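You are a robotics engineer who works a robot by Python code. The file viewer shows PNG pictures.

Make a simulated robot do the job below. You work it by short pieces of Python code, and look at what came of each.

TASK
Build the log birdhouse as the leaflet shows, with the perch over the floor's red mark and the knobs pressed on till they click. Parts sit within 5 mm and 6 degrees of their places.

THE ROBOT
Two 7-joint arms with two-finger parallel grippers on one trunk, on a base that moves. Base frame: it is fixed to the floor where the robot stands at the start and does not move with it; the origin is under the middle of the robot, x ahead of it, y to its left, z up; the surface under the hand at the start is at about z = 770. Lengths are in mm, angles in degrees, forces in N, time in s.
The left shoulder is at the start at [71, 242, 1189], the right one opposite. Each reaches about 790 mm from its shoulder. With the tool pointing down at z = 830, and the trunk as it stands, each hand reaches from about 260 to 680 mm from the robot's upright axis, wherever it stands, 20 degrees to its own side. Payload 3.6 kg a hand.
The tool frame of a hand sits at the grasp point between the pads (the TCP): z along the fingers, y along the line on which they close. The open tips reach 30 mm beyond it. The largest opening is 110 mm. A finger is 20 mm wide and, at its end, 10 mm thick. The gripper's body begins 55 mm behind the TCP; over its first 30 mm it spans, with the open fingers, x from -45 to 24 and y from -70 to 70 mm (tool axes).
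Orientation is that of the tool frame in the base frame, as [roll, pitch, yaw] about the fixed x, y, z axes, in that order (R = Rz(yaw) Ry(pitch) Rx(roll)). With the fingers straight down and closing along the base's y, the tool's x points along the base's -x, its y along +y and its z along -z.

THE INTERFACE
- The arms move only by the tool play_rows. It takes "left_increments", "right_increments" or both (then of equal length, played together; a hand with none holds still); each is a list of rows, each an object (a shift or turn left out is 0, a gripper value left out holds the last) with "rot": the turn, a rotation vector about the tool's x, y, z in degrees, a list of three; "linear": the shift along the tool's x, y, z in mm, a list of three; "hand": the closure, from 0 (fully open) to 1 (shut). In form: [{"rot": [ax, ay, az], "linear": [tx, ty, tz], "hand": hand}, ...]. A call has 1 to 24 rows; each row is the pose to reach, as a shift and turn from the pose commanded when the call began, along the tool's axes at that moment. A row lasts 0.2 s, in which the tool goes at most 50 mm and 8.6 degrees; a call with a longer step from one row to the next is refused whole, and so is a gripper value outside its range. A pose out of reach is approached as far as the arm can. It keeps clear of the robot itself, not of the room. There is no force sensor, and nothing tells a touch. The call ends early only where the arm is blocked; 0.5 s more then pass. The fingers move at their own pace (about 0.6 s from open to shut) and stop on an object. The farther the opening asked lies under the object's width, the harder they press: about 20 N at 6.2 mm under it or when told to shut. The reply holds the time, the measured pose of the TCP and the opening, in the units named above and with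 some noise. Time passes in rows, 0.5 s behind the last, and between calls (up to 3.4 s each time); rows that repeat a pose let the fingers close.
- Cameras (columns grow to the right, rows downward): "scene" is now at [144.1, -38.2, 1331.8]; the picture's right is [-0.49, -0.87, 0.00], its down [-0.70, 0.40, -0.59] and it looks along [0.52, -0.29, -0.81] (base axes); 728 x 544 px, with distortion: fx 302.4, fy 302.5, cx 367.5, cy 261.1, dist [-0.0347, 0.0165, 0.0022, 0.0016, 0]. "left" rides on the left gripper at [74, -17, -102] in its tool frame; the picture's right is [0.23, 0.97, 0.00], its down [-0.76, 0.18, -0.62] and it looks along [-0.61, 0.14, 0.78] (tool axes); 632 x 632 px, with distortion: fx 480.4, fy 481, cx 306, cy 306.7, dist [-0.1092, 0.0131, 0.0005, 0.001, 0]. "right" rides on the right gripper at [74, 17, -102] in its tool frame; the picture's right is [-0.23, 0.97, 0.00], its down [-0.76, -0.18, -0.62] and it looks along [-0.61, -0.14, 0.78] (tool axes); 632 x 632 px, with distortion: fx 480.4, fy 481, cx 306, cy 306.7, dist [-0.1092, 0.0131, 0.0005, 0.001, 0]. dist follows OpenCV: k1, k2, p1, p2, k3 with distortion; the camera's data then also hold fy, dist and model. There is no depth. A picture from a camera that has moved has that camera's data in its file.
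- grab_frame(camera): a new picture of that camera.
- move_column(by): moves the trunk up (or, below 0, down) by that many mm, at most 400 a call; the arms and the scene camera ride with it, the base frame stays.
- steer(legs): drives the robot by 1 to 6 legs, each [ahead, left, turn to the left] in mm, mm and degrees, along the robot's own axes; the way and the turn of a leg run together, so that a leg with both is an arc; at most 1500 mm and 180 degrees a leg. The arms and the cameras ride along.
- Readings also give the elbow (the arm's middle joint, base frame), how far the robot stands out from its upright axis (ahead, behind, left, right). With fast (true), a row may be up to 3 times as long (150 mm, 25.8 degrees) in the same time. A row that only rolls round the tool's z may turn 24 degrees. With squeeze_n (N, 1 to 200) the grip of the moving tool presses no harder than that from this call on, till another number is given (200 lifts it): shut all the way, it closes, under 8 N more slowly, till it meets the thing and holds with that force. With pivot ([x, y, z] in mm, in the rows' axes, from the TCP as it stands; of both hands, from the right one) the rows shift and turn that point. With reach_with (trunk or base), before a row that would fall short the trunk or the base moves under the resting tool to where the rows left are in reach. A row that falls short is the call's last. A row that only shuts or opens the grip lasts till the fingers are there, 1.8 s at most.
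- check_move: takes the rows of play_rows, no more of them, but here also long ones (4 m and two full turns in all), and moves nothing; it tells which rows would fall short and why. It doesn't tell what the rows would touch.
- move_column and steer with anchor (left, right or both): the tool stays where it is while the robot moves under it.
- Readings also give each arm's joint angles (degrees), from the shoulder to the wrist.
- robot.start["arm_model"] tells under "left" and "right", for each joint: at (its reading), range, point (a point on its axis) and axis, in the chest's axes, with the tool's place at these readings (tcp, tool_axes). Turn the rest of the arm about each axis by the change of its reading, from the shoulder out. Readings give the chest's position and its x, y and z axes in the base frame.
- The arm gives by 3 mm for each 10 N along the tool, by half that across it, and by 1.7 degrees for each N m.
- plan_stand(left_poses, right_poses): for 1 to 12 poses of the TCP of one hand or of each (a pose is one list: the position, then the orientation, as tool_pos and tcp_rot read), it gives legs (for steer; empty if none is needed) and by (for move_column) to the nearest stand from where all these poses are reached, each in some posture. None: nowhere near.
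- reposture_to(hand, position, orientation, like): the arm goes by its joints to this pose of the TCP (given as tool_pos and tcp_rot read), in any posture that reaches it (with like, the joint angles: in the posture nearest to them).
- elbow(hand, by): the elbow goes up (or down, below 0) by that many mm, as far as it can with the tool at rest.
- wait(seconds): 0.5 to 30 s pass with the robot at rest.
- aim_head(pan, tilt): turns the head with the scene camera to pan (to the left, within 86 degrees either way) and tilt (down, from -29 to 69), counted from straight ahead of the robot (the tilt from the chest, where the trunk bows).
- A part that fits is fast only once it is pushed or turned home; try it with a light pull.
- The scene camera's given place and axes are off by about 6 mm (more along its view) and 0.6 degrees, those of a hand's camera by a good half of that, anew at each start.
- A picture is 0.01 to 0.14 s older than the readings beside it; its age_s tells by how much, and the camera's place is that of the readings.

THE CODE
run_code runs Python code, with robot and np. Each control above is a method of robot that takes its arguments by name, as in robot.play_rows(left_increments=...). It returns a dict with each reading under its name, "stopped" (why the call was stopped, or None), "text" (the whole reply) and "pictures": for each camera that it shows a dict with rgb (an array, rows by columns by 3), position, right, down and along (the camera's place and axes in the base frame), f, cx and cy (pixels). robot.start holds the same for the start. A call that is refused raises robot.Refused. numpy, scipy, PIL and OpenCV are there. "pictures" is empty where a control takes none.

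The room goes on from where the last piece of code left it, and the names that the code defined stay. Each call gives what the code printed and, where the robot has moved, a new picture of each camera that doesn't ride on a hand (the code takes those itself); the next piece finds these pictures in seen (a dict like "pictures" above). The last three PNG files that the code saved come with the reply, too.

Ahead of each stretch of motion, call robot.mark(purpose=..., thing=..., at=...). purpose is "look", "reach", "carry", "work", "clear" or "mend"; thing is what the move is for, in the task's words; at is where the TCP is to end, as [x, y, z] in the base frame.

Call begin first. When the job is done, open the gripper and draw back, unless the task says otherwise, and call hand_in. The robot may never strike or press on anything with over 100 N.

Request:
begin()

```text
The code runs in /workdir/runs/start0.
time: 0.0
left_tool_pos: [412.6, -18.2, 1030.3]
left_tcp_rot: [-180.0, 0.1, 179.9]
left_grip_width: 110.1
left_joint angles: [118.6, 8.5, -106.2, 100.6, -97.8, 88.4, -119.2]
left_elbow: [367.1, 258.6, 1292.2]
right_tool_pos: [370.9, -455.6, 1132.6]
right_tcp_rot: [-179.9, 0.1, -179.9]
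right_grip_width: 110.0
right_joint angles: [87.8, 84.4, -53.2, 110.4, 163.9, -153.9, 92.7]
right_elbow: [128.5, -552.1, 1198.5]
trunk travel left (down, up): [-305.0, 458.0]
robot x, y, heading: [-3.5, 2.1, 0.1]
stands out: [469.0, 272.0, 318.0, 615.0]
chest position: [51.4, -0.2, 1192.6]
chest axes: [[0.9897, 0.0, -0.1435], [0.0, 1.0, 0.0002], [0.1435, -0.0002, 0.9897]]
head pan, tilt: [-29.5, 53.6]
at 0 s; pictures: scene
```

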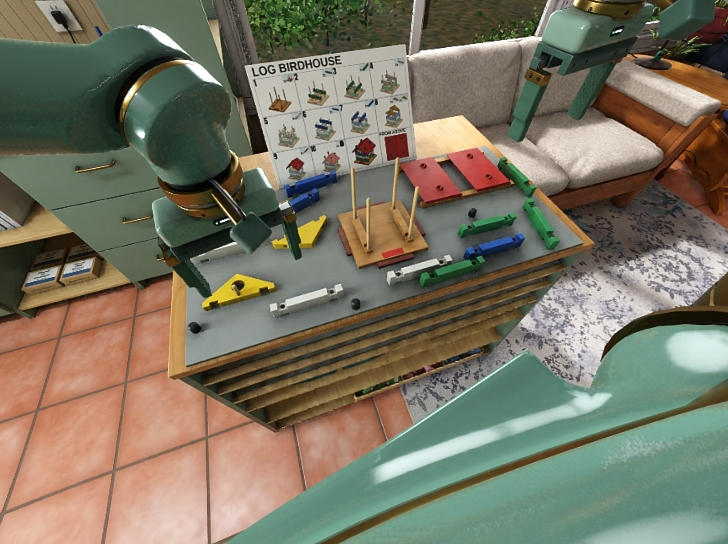

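```python
import cv2, json
from PIL import Image
print(robot.start.keys())
print(robot.start['text'])
print(json.dumps(robot.start['arm_model'], default=lambda o: o.tolist())[:3000])
P={}
for c in ['scene','left','right']:
    r=robot.grab_frame(camera=c)
    P[c]=r['pictures'][c]
    print(c,{k:v for k,v in P[c].items() if k!='rgb'})
Image.fromarray(P['left']['rgb']).save('l.png')
Image.fromarray(P['right']['rgb']).save('r.png')
im=P['scene']['rgb'][30:200,230:430]
Image.fromarray(cv2.resize(im,None,fx=6,fy=6,interpolation=cv2.INTER_CUBIC)).save('s.png')
```

```text
dict_keys(['stopped', 'text', 'time', 'left_tool_pos', 'left_tcp_rot', 'left_grip_width', 'left_joint angles', 'left_elbow', 'right_tool_pos', 'right_tcp_rot', 'right_grip_width', 'right_joint angles', 'right_elbow', 'trunk travel left (down, up)', 'robot x, y, heading', 'stands out', 'chest position', 'chest axes', 'head pan, tilt', 'pictures', 'arm_model'])
time: 0.0
left_tool_pos: [412.6, -18.2, 1030.3]
left_tcp_rot: [-180.0, 0.1, 179.9]
left_grip_width: 110.1
left_joint angles: [118.6, 8.5, -106.2, 100.6, -97.8, 88.4, -119.2]
left_elbow: [367.1, 258.6, 1292.2]
right_tool_pos: [370.9, -455.6, 1132.6]
right_tcp_rot: [-179.9, 0.1, -179.9]
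right_grip_width: 110.0
right_joint angles: [87.8, 84.4, -53.2, 110.4, 163.9, -153.9, 92.7]
right_elbow: [128.5, -552.1, 1198.5]
trunk travel left (down, up): [-305.0, 458.0]
robot x, y, heading: [-3.5, 2.1, 0.1]
stands out: [469.0, 272.0, 318.0, 615.0]
chest position: [51.4, -0.2, 1192.6]
chest axes: [[0.9897, 0.0, -0.1435], [0.0, 1.0, 0.0002], [0.1435, -0.0002, 0.9897]]
head pan, tilt: [-29.5, 53.6]
{"left": {"at": [118.6, 8.48, -106.16, 100.61, -97.79, 88.36, -119.2], "range": [[-66.0, 170.0], [-23.0, 147.0], [-147.0, 147.0], [2.0, 144.0], [-164.0, 164.0], [-164.0, 164.0], [-172.0, 172.0]], "point": [[19.4, 173.9, 0.2], [19.4, 242.0, 0.1], [100.7, 255.8, 44.5], [297.8, 260.3, 142.8], [332.7, 170.9, 131.5], [350.9, -17.3, 80.4], [358.8, -17.4, 26.0]], "axis": [[0.0, -1.0, 0.0002], [-0.4791, 0.0002, 0.8778], [-0.8682, -0.1475, -0.4738], [0.4241, 0.2751, -0.8628], [-0.0933, 0.961, 0.2605], [0.6764, 0.4226, 0.6032], [-0.1434, 0.0005, 0.9897]], "slides": [false, false, false, false, false, false, false], "tcp": [378.2, -17.4, -107.6], "tool_axes": [[-0.9897, 0.0002, -0.1434], [0.0002, 1.0, -0.0005], [0.1434, -0.0005, -0.9897]]}, "right": {"at": [87.77, 84.37, -53.21, 110.37, 163.86, -153.94, 92.7], "range": [[-66.0, 170.0], [-23.0, 147.0], [-147.0, 147.0], [2.0, 144.0], [-164.0, 164.0], [-164.0, 164.0], [-172.0, 172.0]], "point": [[19.4, -173.4, 0.2], [19.4, -241.4, 0.3], [28.6, -334.6, -0.1], [73.8, -549.7, 15.7], [152.5, -537.3, 70.5], [296.2, -455.0, 175.0], [304.1, -455.1, 120.6]], "axis": [[0.0, -1.0, 0.0002], [-0.0384, -0.0002, -0.9993], [0.0979, -0.9952, -0.0035], [-0.5649, -0.0585, 0.8231], [0.734, 0.4202, 0.5336], [0.9277, 0.0409, -0.371], [0.1434, -0.0015, -0.9897]], "slides": [false, false, false, false, false, false, false], "tcp": [323.5, -455.3, -13.0], "tool_axes":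 [[-0.9897, -0.001, -0.1434], [-0.0008, 1.0, -0.0016], [0.1434, -0.0015, -0.9897]]}}
scene {'position': array([ 144.1,  -38.2, 1331.8]), 'right': array([-0.4921, -0.8705,  0.    ]), 'down': array([-0.701 ,  0.3962, -0.593 ]), 'along': array([ 0.5162, -0.2918, -0.8052]), 'f': 302.4, 'cx': 367.5, 'cy': 261.1, 'fy': 302.5, 'dist': array([-0.0347,  0.0165,  0.0022,  0.0016,  0.    ]), 'model': 'radial', 'age_s': 0.046}
left {'position': array([ 337.2,  -35.9, 1131.4]), 'right': array([-2.262e-01,  9.741e-01, -6.000e-04]), 'down': array([0.7633, 0.1777, 0.6212]), 'along': array([ 0.6051,  0.14  , -0.7837]), 'f': 480.4, 'cx': 306.0, 'cy': 306.7, 'fy': 481.0, 'dist': array([-0.1092,  0.0131,  0.0005,  0.001 ,  0.    ]), 'model': 'radial', 'age_s': 0.023}
right {'position': array([ 296.4, -438.9, 1232.6]), 'right': array([ 0.227 ,  0.9739, -0.    ]), 'down': array([ 0.7622, -0.1777,  0.6225]), 'along': array([ 0.6062, -0.1414, -0.7826]), 'f': 480.4, 'cx': 306.0, 'cy': 306.7, 'fy': 481.0, 'dist': array([-0.1092,  0.0131,  0.0005,  0.001 ,  0.    ]), 'model': 'radial', 'age_s': 0.025}
at 0 s; pictures: l.png, r.png, s.png
```

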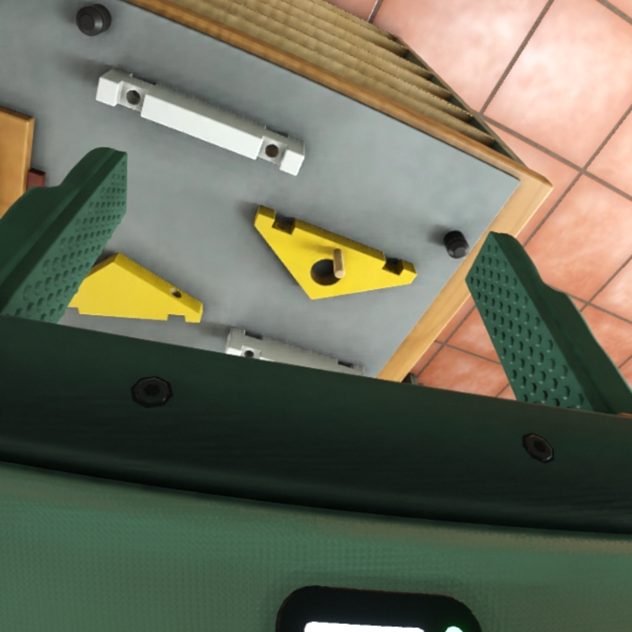

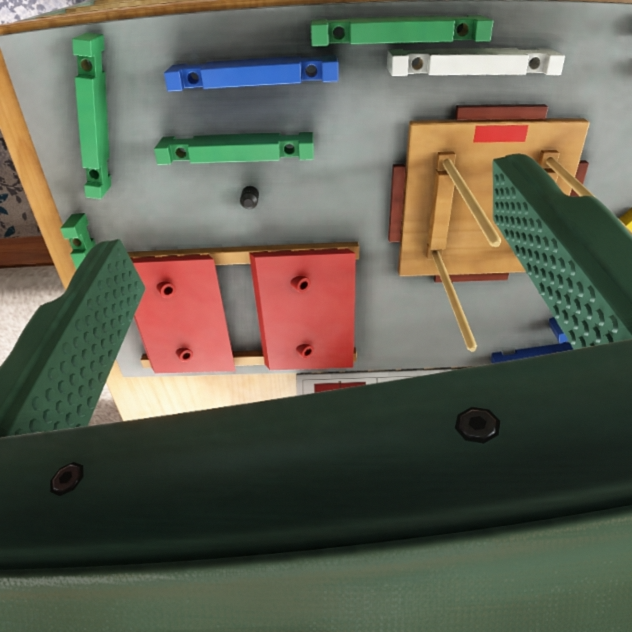

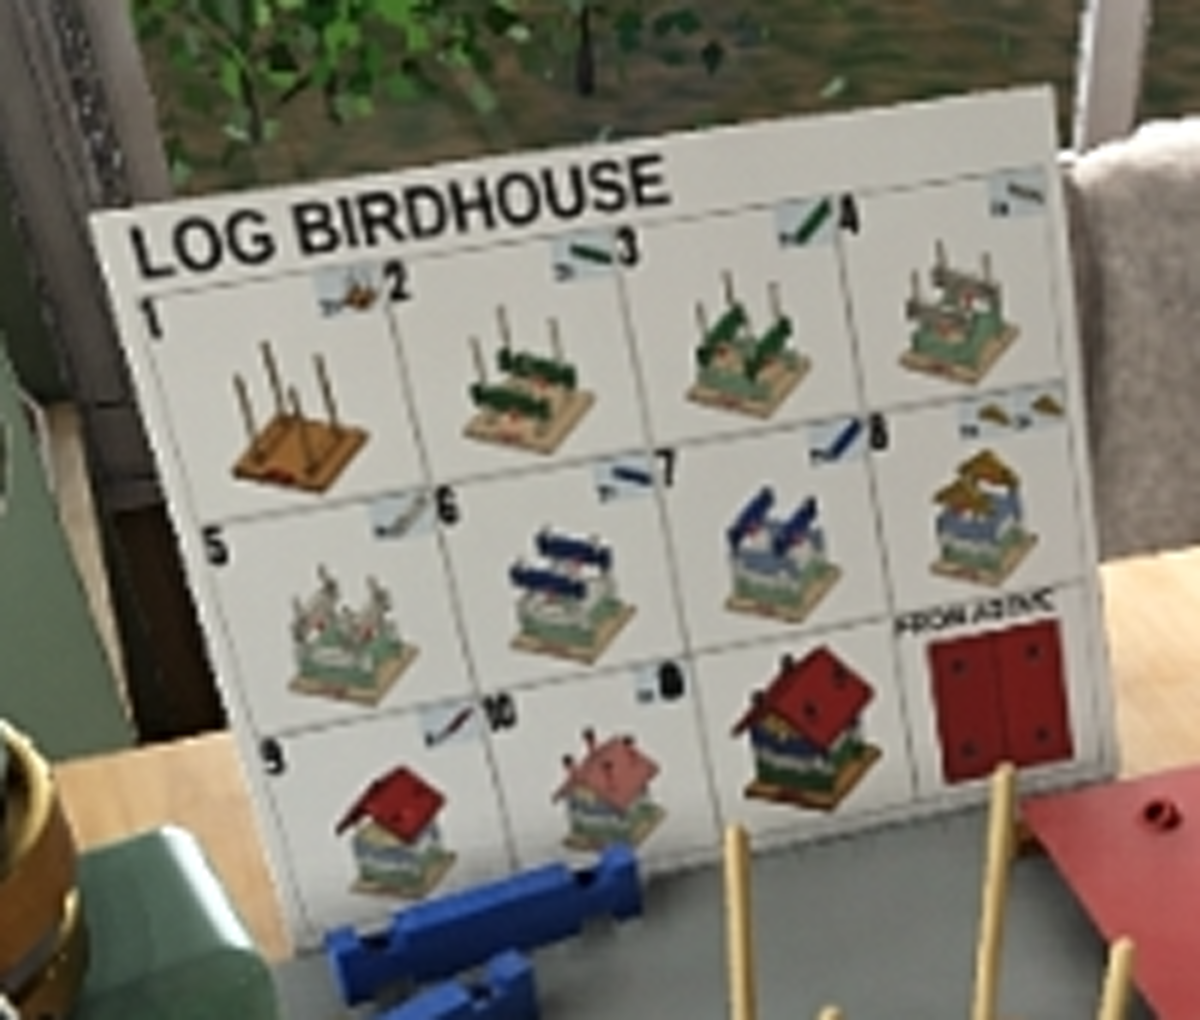

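```python
def grab(c,n=1):
    ims=[]
    for i in range(n):
        r=robot.grab_frame(camera=c); p=r['pictures'][c]; ims.append(p['rgb'].astype(float))
    p=dict(p); p['rgb']=np.clip(np.mean(ims,0),0,255).round().astype(np.uint8); p['r']={k:v for k,v in r.items() if k not in('pictures','text')}
    return p
def crop(p,x0,y0,x1,y1,s,name,grid=0):
    im=p['rgb'] if isinstance(p,dict) else p
    o=cv2.resize(im[y0:y1,x0:x1],None,fx=s,fy=s,interpolation=cv2.INTER_CUBIC)
    if grid:
        o=o.copy()
        for x in range((x0//grid+1)*grid,x1,grid):
            X=int((x-x0+.5)*s); cv2.line(o,(X,0),(X,8),(255,255,0),1); cv2.putText(o,str(x),(X-12,20),0,0.4,(255,255,0),1)
        for y in range((y0//grid+1)*grid,y1,grid):
            Y=int((y-y0+.5)*s); cv2.line(o,(0,Y),(8,Y),(255,255,0),1); cv2.putText(o,str(y),(10,Y+4),0,0.4,(255,255,0),1)
    Image.fromarray(o).save(name)
S0=grab('scene',6); L0=grab('left',4); R0=grab('right',4)
crop(S0,160,150,400,380,5,'a.png',20)
crop(S0,370,120,610,320,5,'b.png',20)
crop(S0,240,40,420,190,8,'c.png')
print(S0['r']['time'])
```

```text
Traceback (most recent call last):
  File "code2", line 22, in <module>
    print(S0['r']['time'])
          ~~~~~~~^^^^^^^^
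KeyError: 'time'
at 0 s; pictures: a.png, b.png, c.png
```

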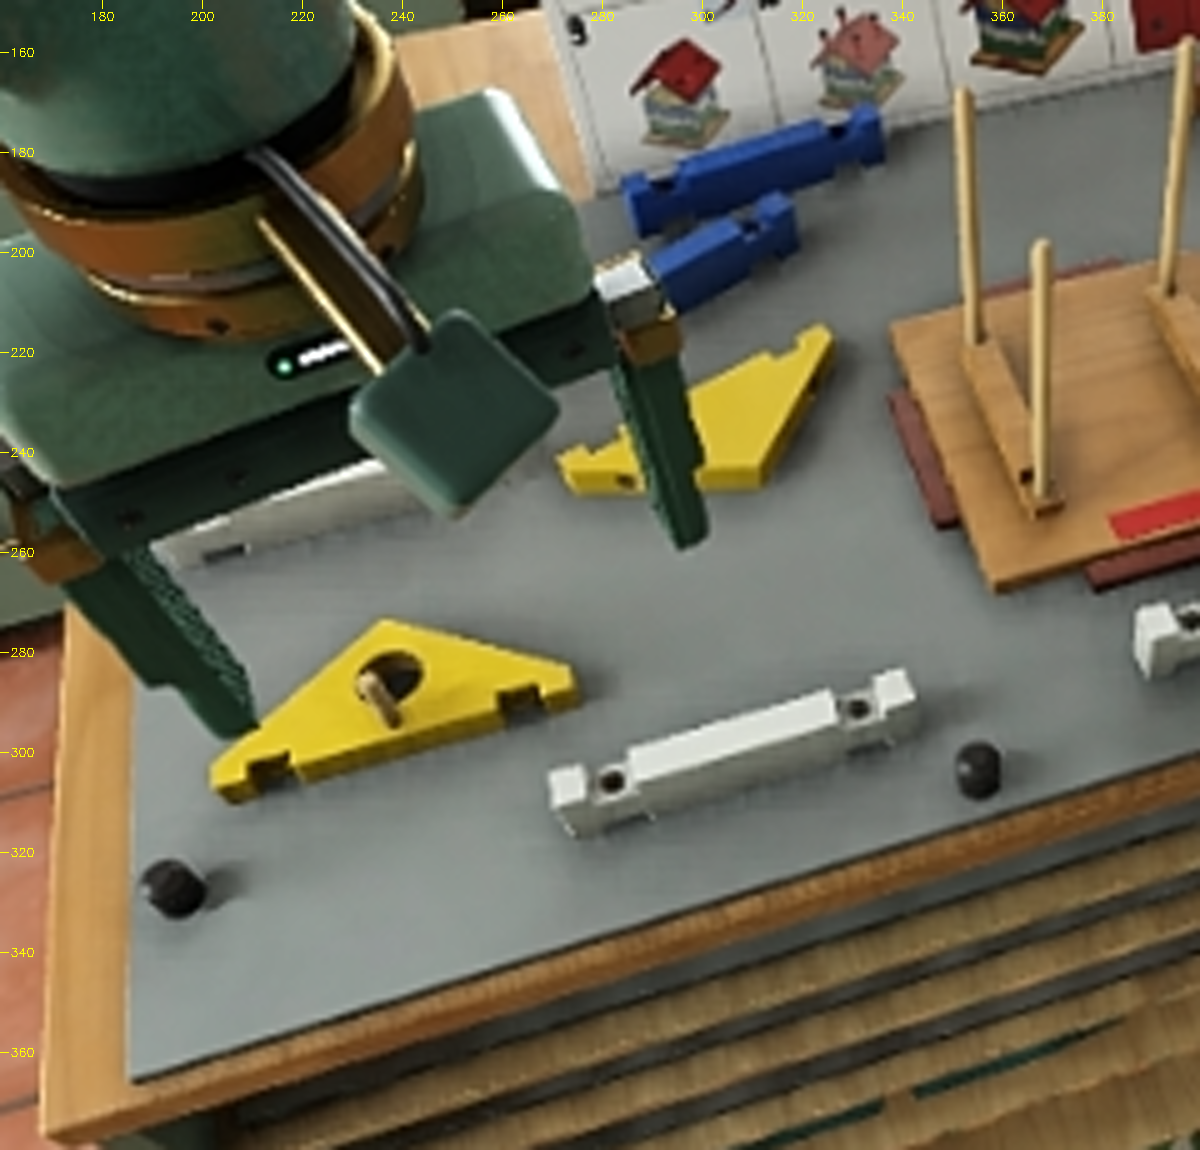

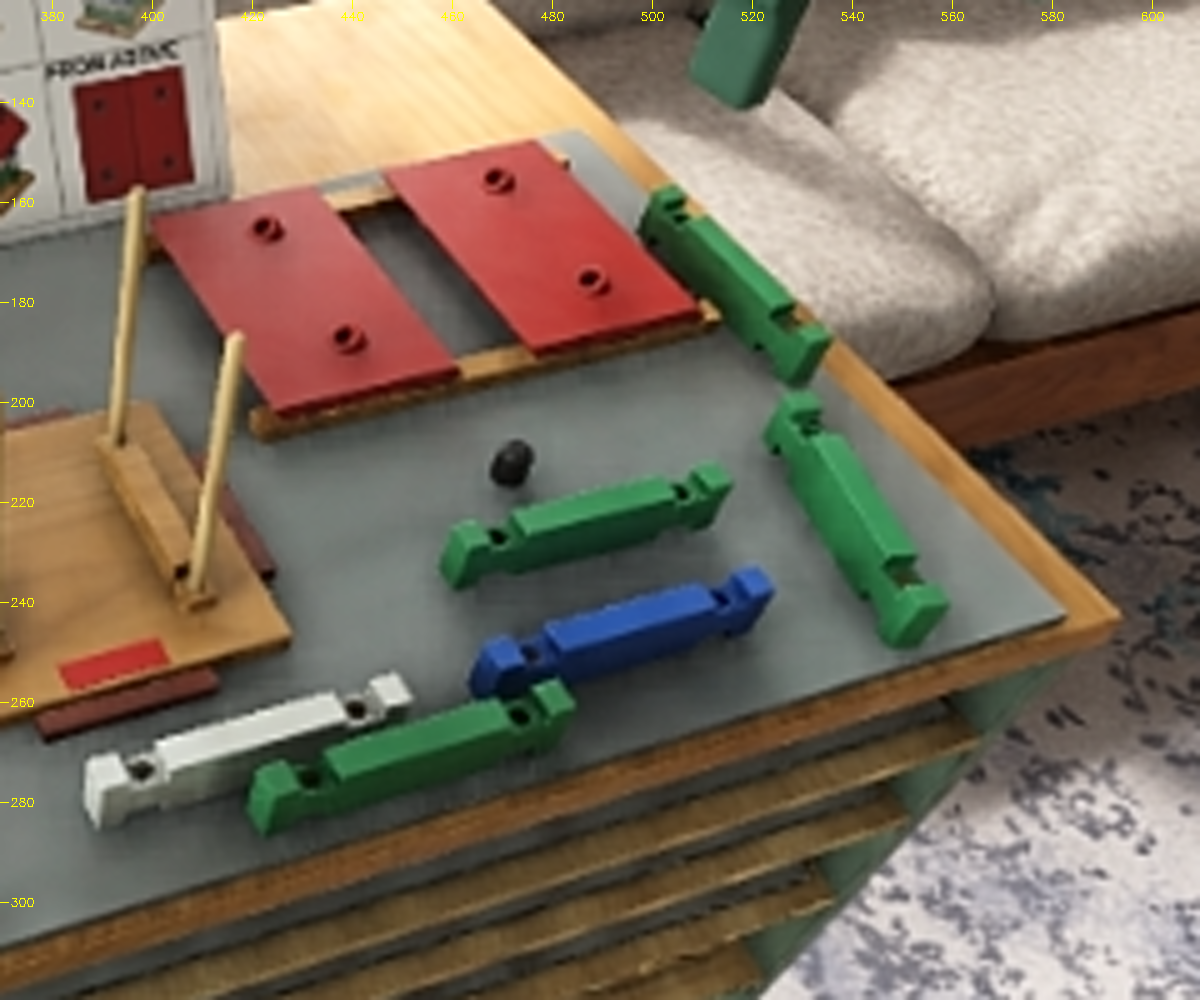

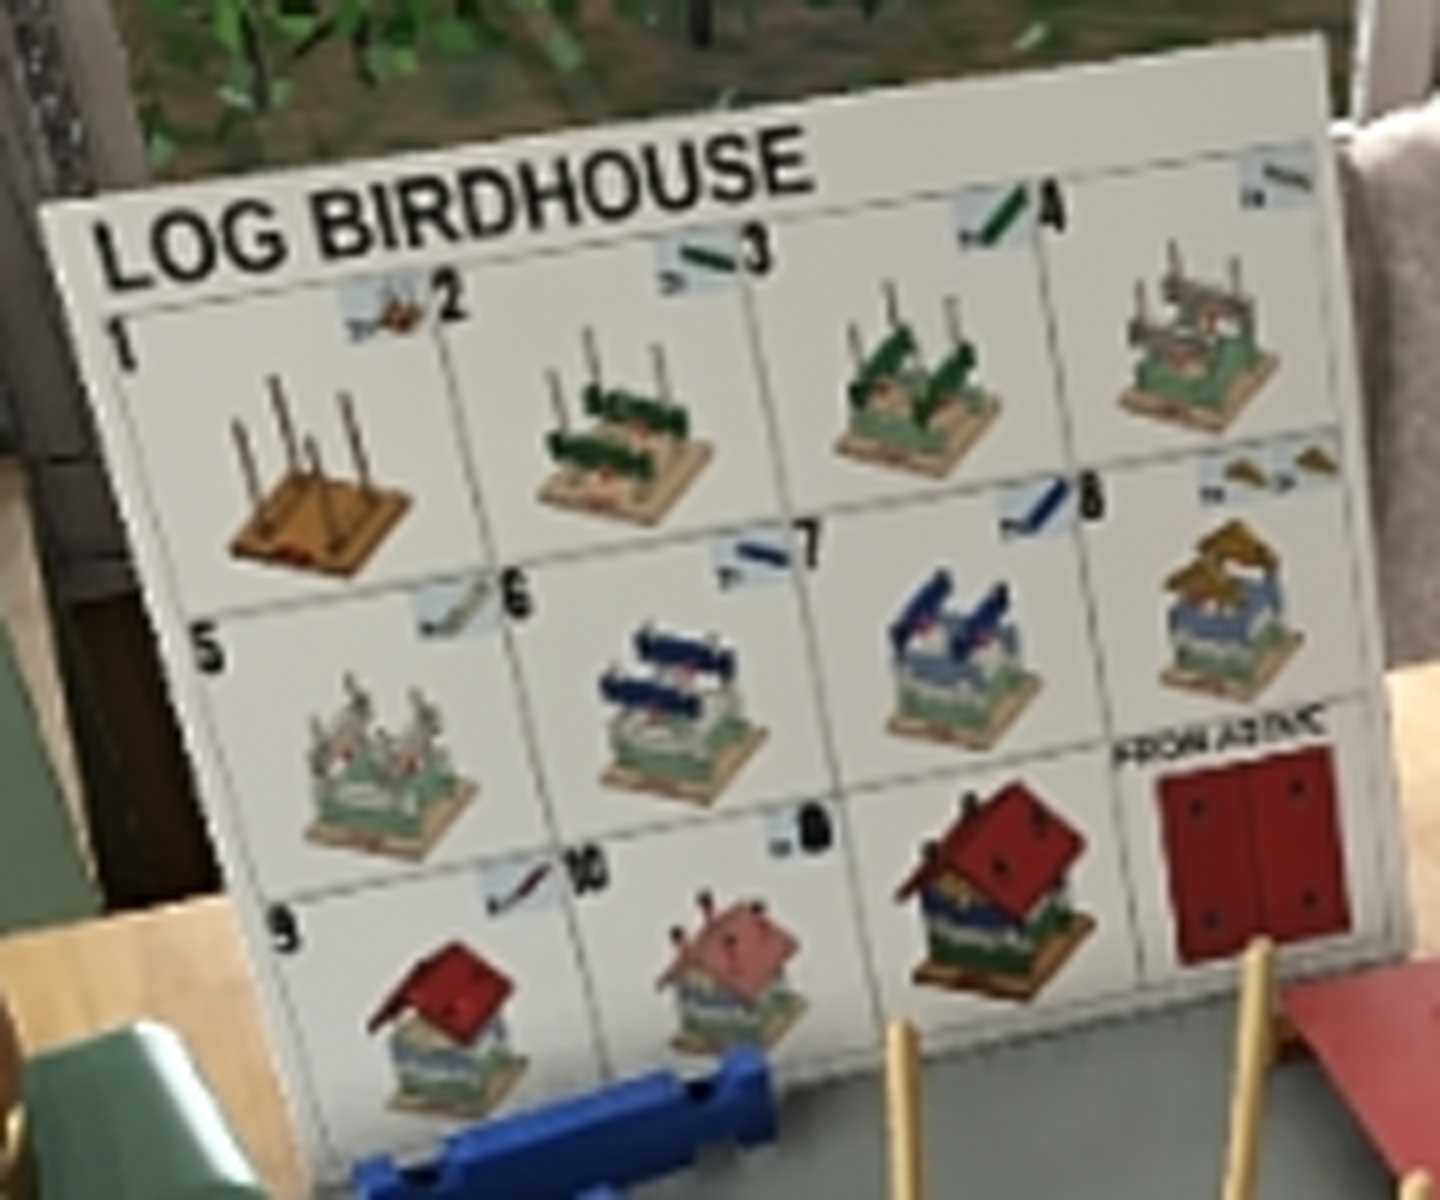

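```python
from scipy.spatial.transform import Rotation as Rot
np.set_printoptions(precision=2,suppress=True,linewidth=160)
def K(p): return np.array([[p['f'],0,p['cx']],[0,p['fy'],p['cy']],[0,0,1.]])
def Rc(p):
    M=np.array([p['right'],p['down'],p['along']],float); U,_,V=np.linalg.svd(M); return U@V
def proj(p,X):
    X=np.atleast_2d(np.asarray(X,float)); c=(X-p['position'])@Rc(p).T
    x=c[:,0]/c[:,2]; y=c[:,1]/c[:,2]; k1,k2,p1,p2,k3=p['dist']; r2=x*x+y*y
    d=1+k1*r2+k2*r2*r2+k3*r2**3
    xd=x*d+2*p1*x*y+p2*(r2+2*x*x); yd=y*d+p1*(r2+2*y*y)+2*p2*x*y
    return np.stack([p['f']*xd+p['cx'],p['fy']*yd+p['cy']],1)
def ray(p,uv):
    uv=np.atleast_2d(np.asarray(uv,float))
    n=cv2.undistortPointsIter(uv.reshape(-1,1,2),K(p),np.array(p['dist'],float),None,None,(3,50,1e-9)).reshape(-1,2)
    d=np.c_[n,np.ones(len(n))]@Rc(p); return d/np.linalg.norm(d,axis=1)[:,None]
def bp(p,uv,z):
    d=ray(p,uv); t=(z-p['position'][2])/d[:,2]; return p['position']+d*t[:,None]
def tri(obs):
    A=np.zeros((3,3));b=np.zeros(3)
    for p,uv in obs:
        d=ray(p,uv)[0]; M=np.eye(3)-np.outer(d,d); A+=M; b+=M@p['position']
    X=np.linalg.solve(A,b)
    return X,[np.round(proj(p,X)[0]-uv,1) for p,uv in obs]
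def ortho(p,z,x0,x1,y0,y1,s,name=None,grid=50):
    # up = +x, right = -y
    xs=np.arange(x1,x0,-1/s); ys=np.arange(y1,y0,-1/s)
    XX,YY=np.meshgrid(xs,ys,indexing='ij'); X=np.stack([XX.ravel(),YY.ravel(),np.full(XX.size,z)],1)
    uv=proj(p,X); c=(X-p['position'])@Rc(p).T
    bad=(c[:,2]<=0)|(np.hypot(c[:,0],c[:,1])>1.7*c[:,2]); uv[bad]=-10
    o=cv2.remap(p['rgb'],uv[:,0].reshape(XX.shape).astype(np.float32),uv[:,1].reshape(XX.shape).astype(np.float32),cv2.INTER_CUBIC)
    if grid:
        for x in range(int(np.ceil(x0/grid)*grid),int(x1),grid):
            v=int((x1-x)*s); cv2.line(o,(0,v),(12,v),(255,255,0),1); cv2.putText(o,str(x),(14,v+4),0,0.4,(255,255,0),1)
            for y in range(int(np.ceil(y0/grid)*grid),int(y1),grid):
                u=int((y1-y)*s); cv2.drawMarker(o,(u,v),(255,0,255),0,5,1)
        for y in range(int(np.ceil(y0/grid)*grid),int(y1),grid):
            u=int((y1-y)*s); cv2.line(o,(u,0),(u,12),(255,255,0),1); cv2.putText(o,str(y),(u-14,24),0,0.4,(255,255,0),1)
    if name: Image.fromarray(o).save(name)
    return o
ortho(S0,790,250,750,-750,250,1.5,'a.png')
ortho(R0,790,250,750,-750,250,1.5,'b.png')
ortho(L0,790,250,750,-750,250,1.5,'c.png')
print(S0['r'])
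```

```text
{'stopped': None, 'taken': ''}
at 0 s; pictures: a.png, b.png, c.png
```

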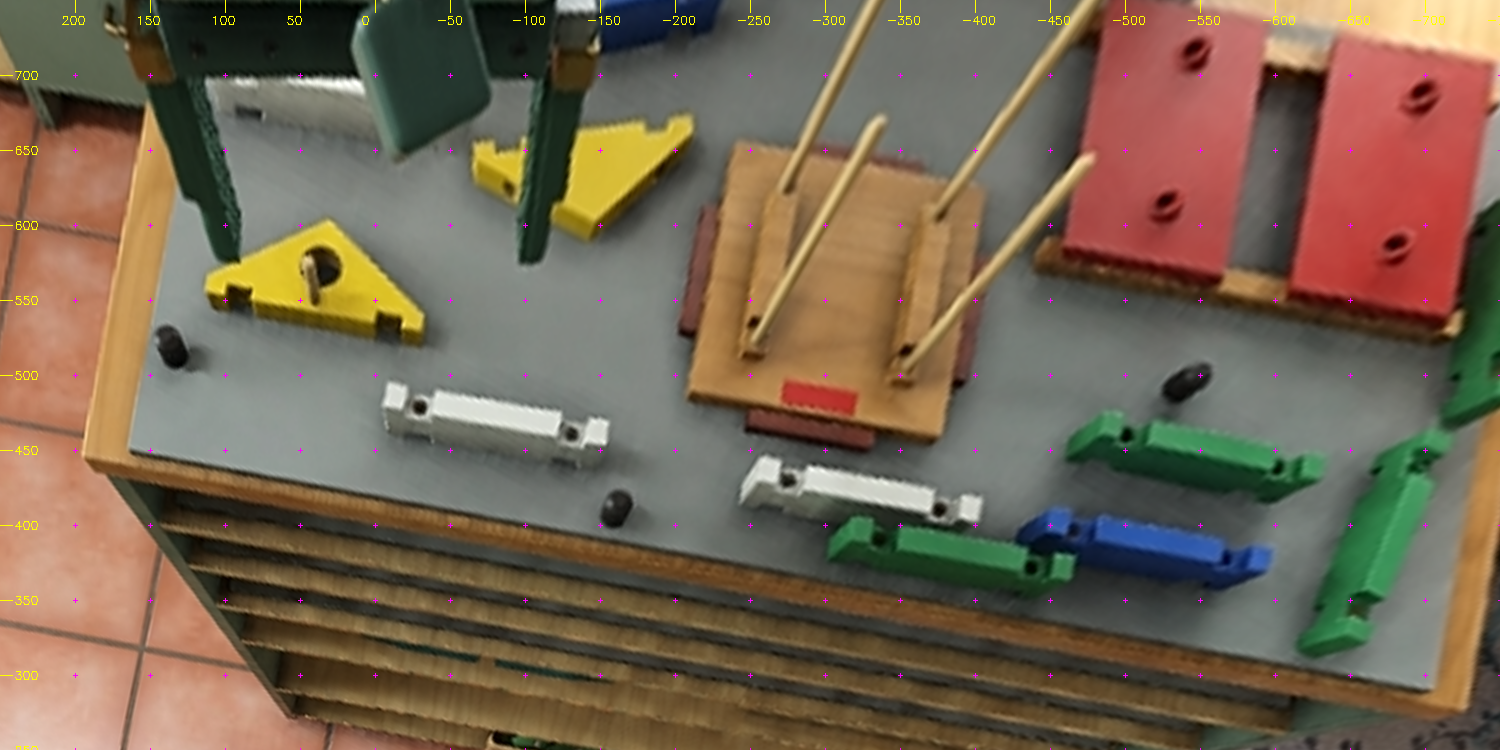

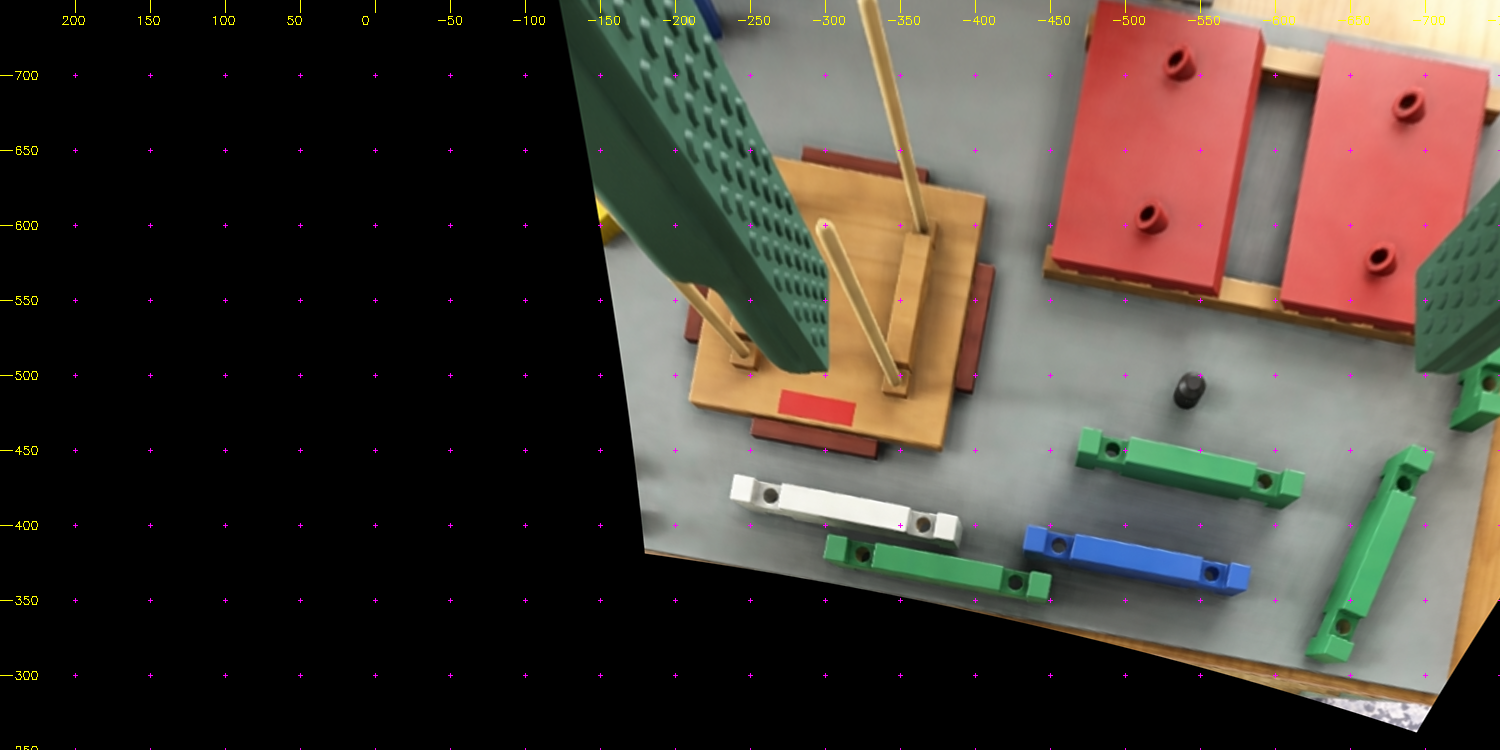

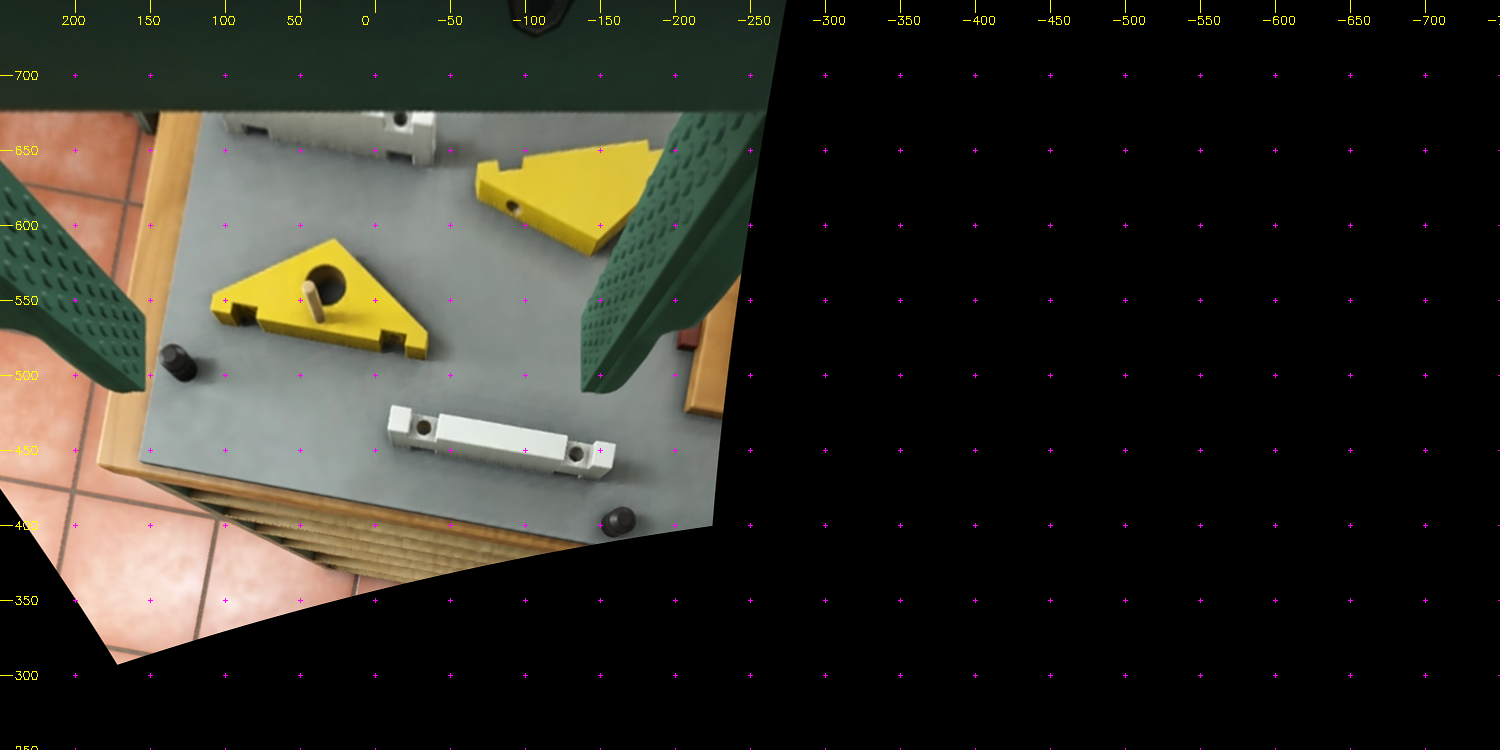

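```python
crop(R0,380,90,632,370,4,'a.png',20)
crop(R0,40,0,380,230,4,'b.png',20)
crop(R0,110,230,380,390,5,'c.png',20)
```

```text
at 0 s; pictures: a.png, b.png, c.png
```

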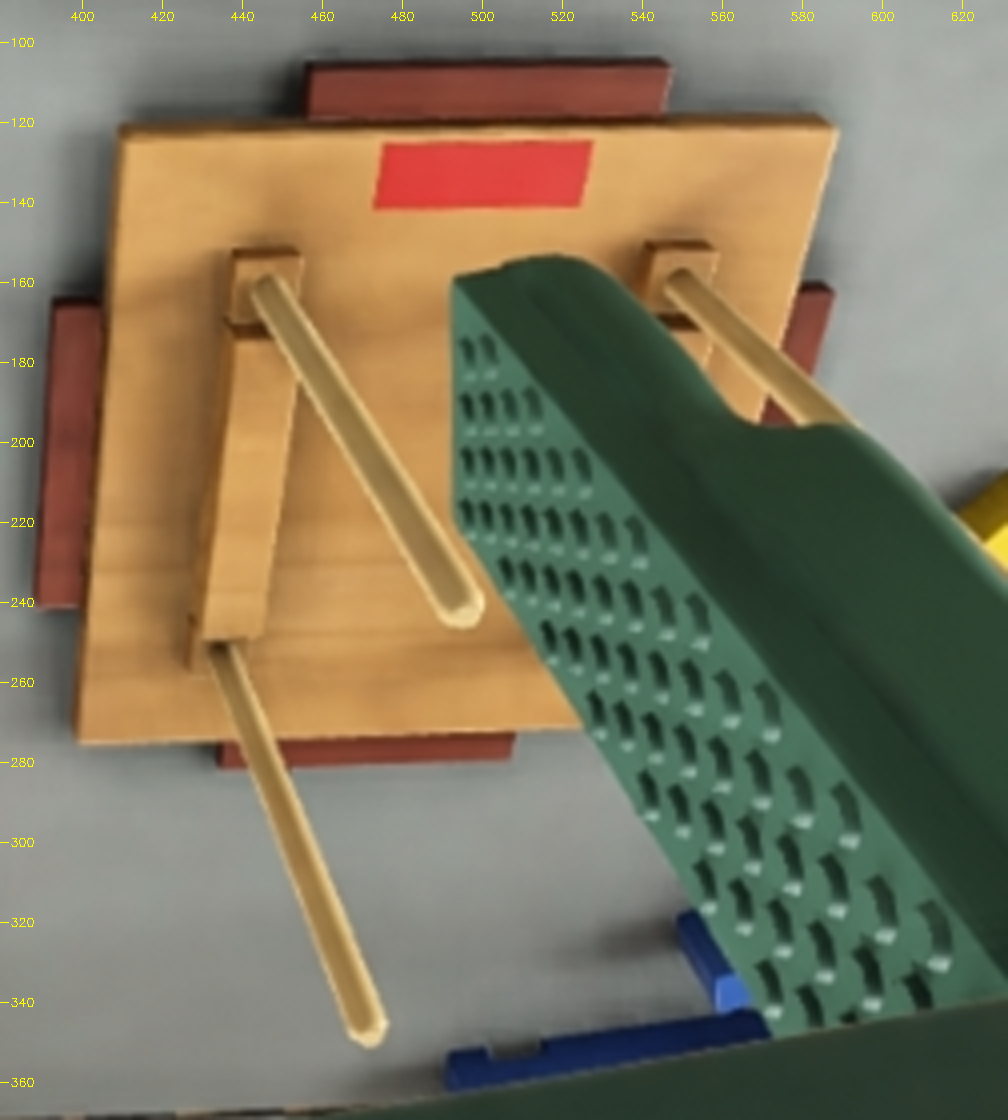

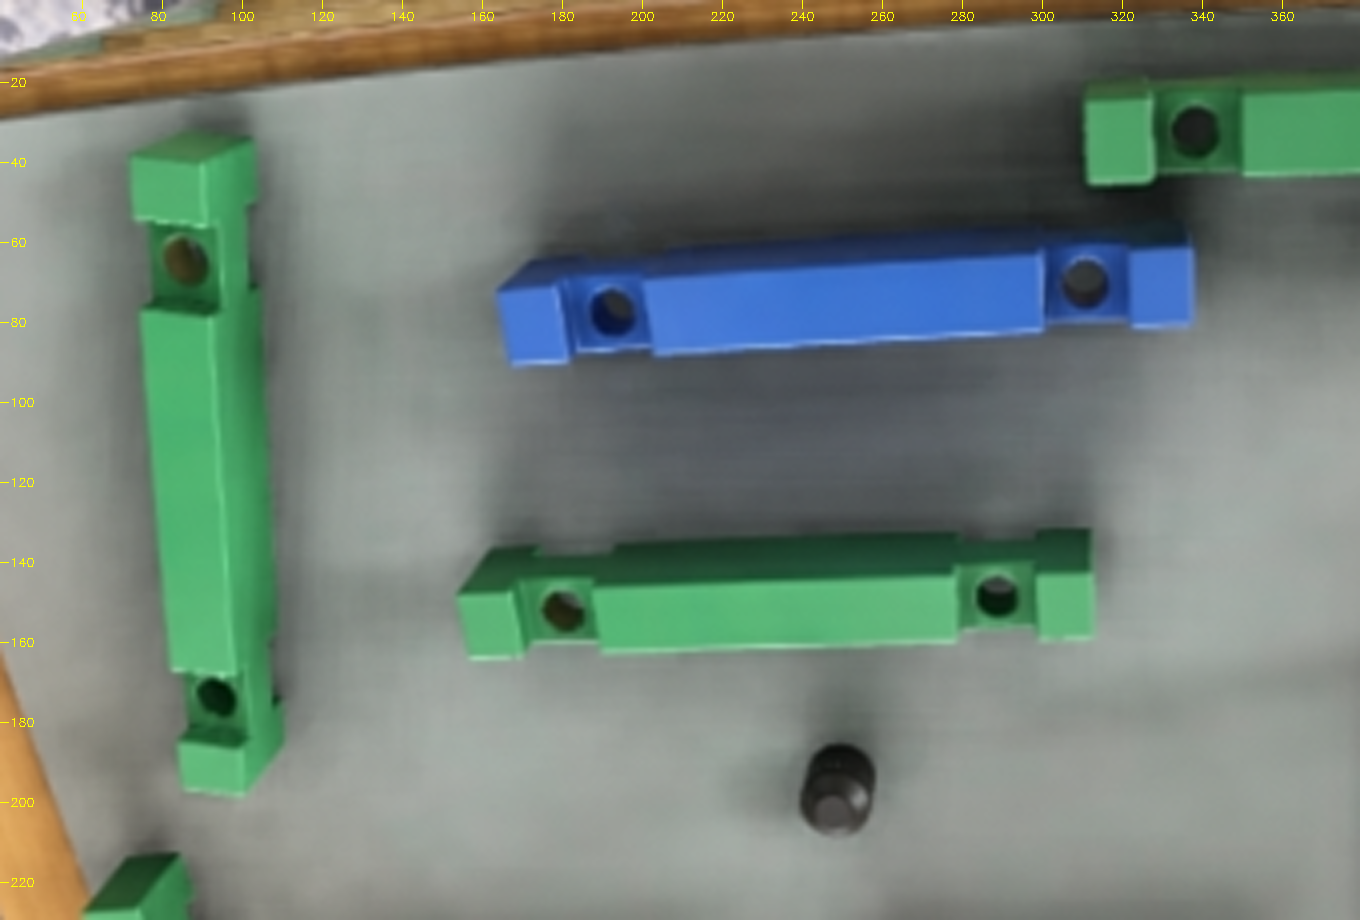

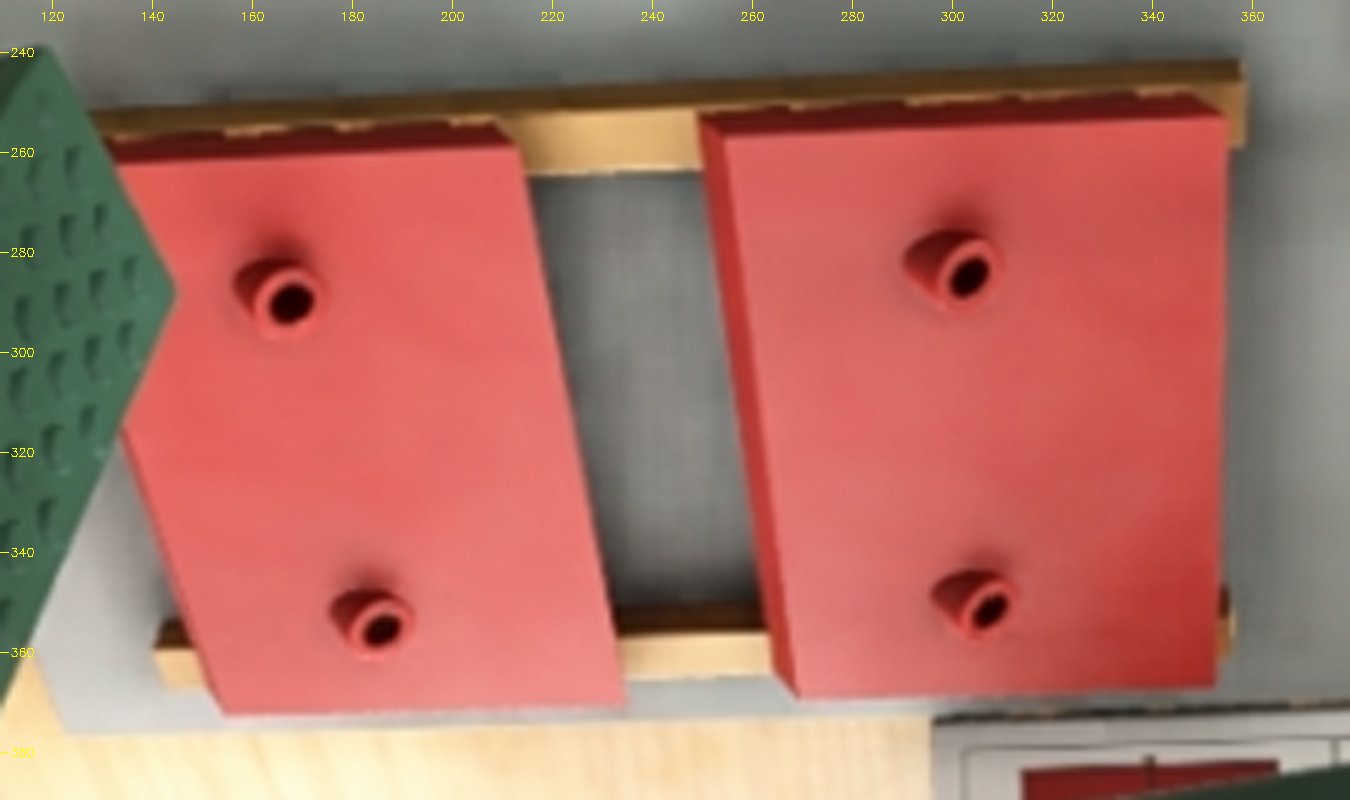

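```python
crop(S0,480,0,728,160,5,'a.png',20)
crop(L0,40,0,480,380,3,'b.png',20)
crop(S0,320,145,440,285,8,'c.png',10)
```

```text
at 0 s; pictures: a.png, b.png, c.png
```

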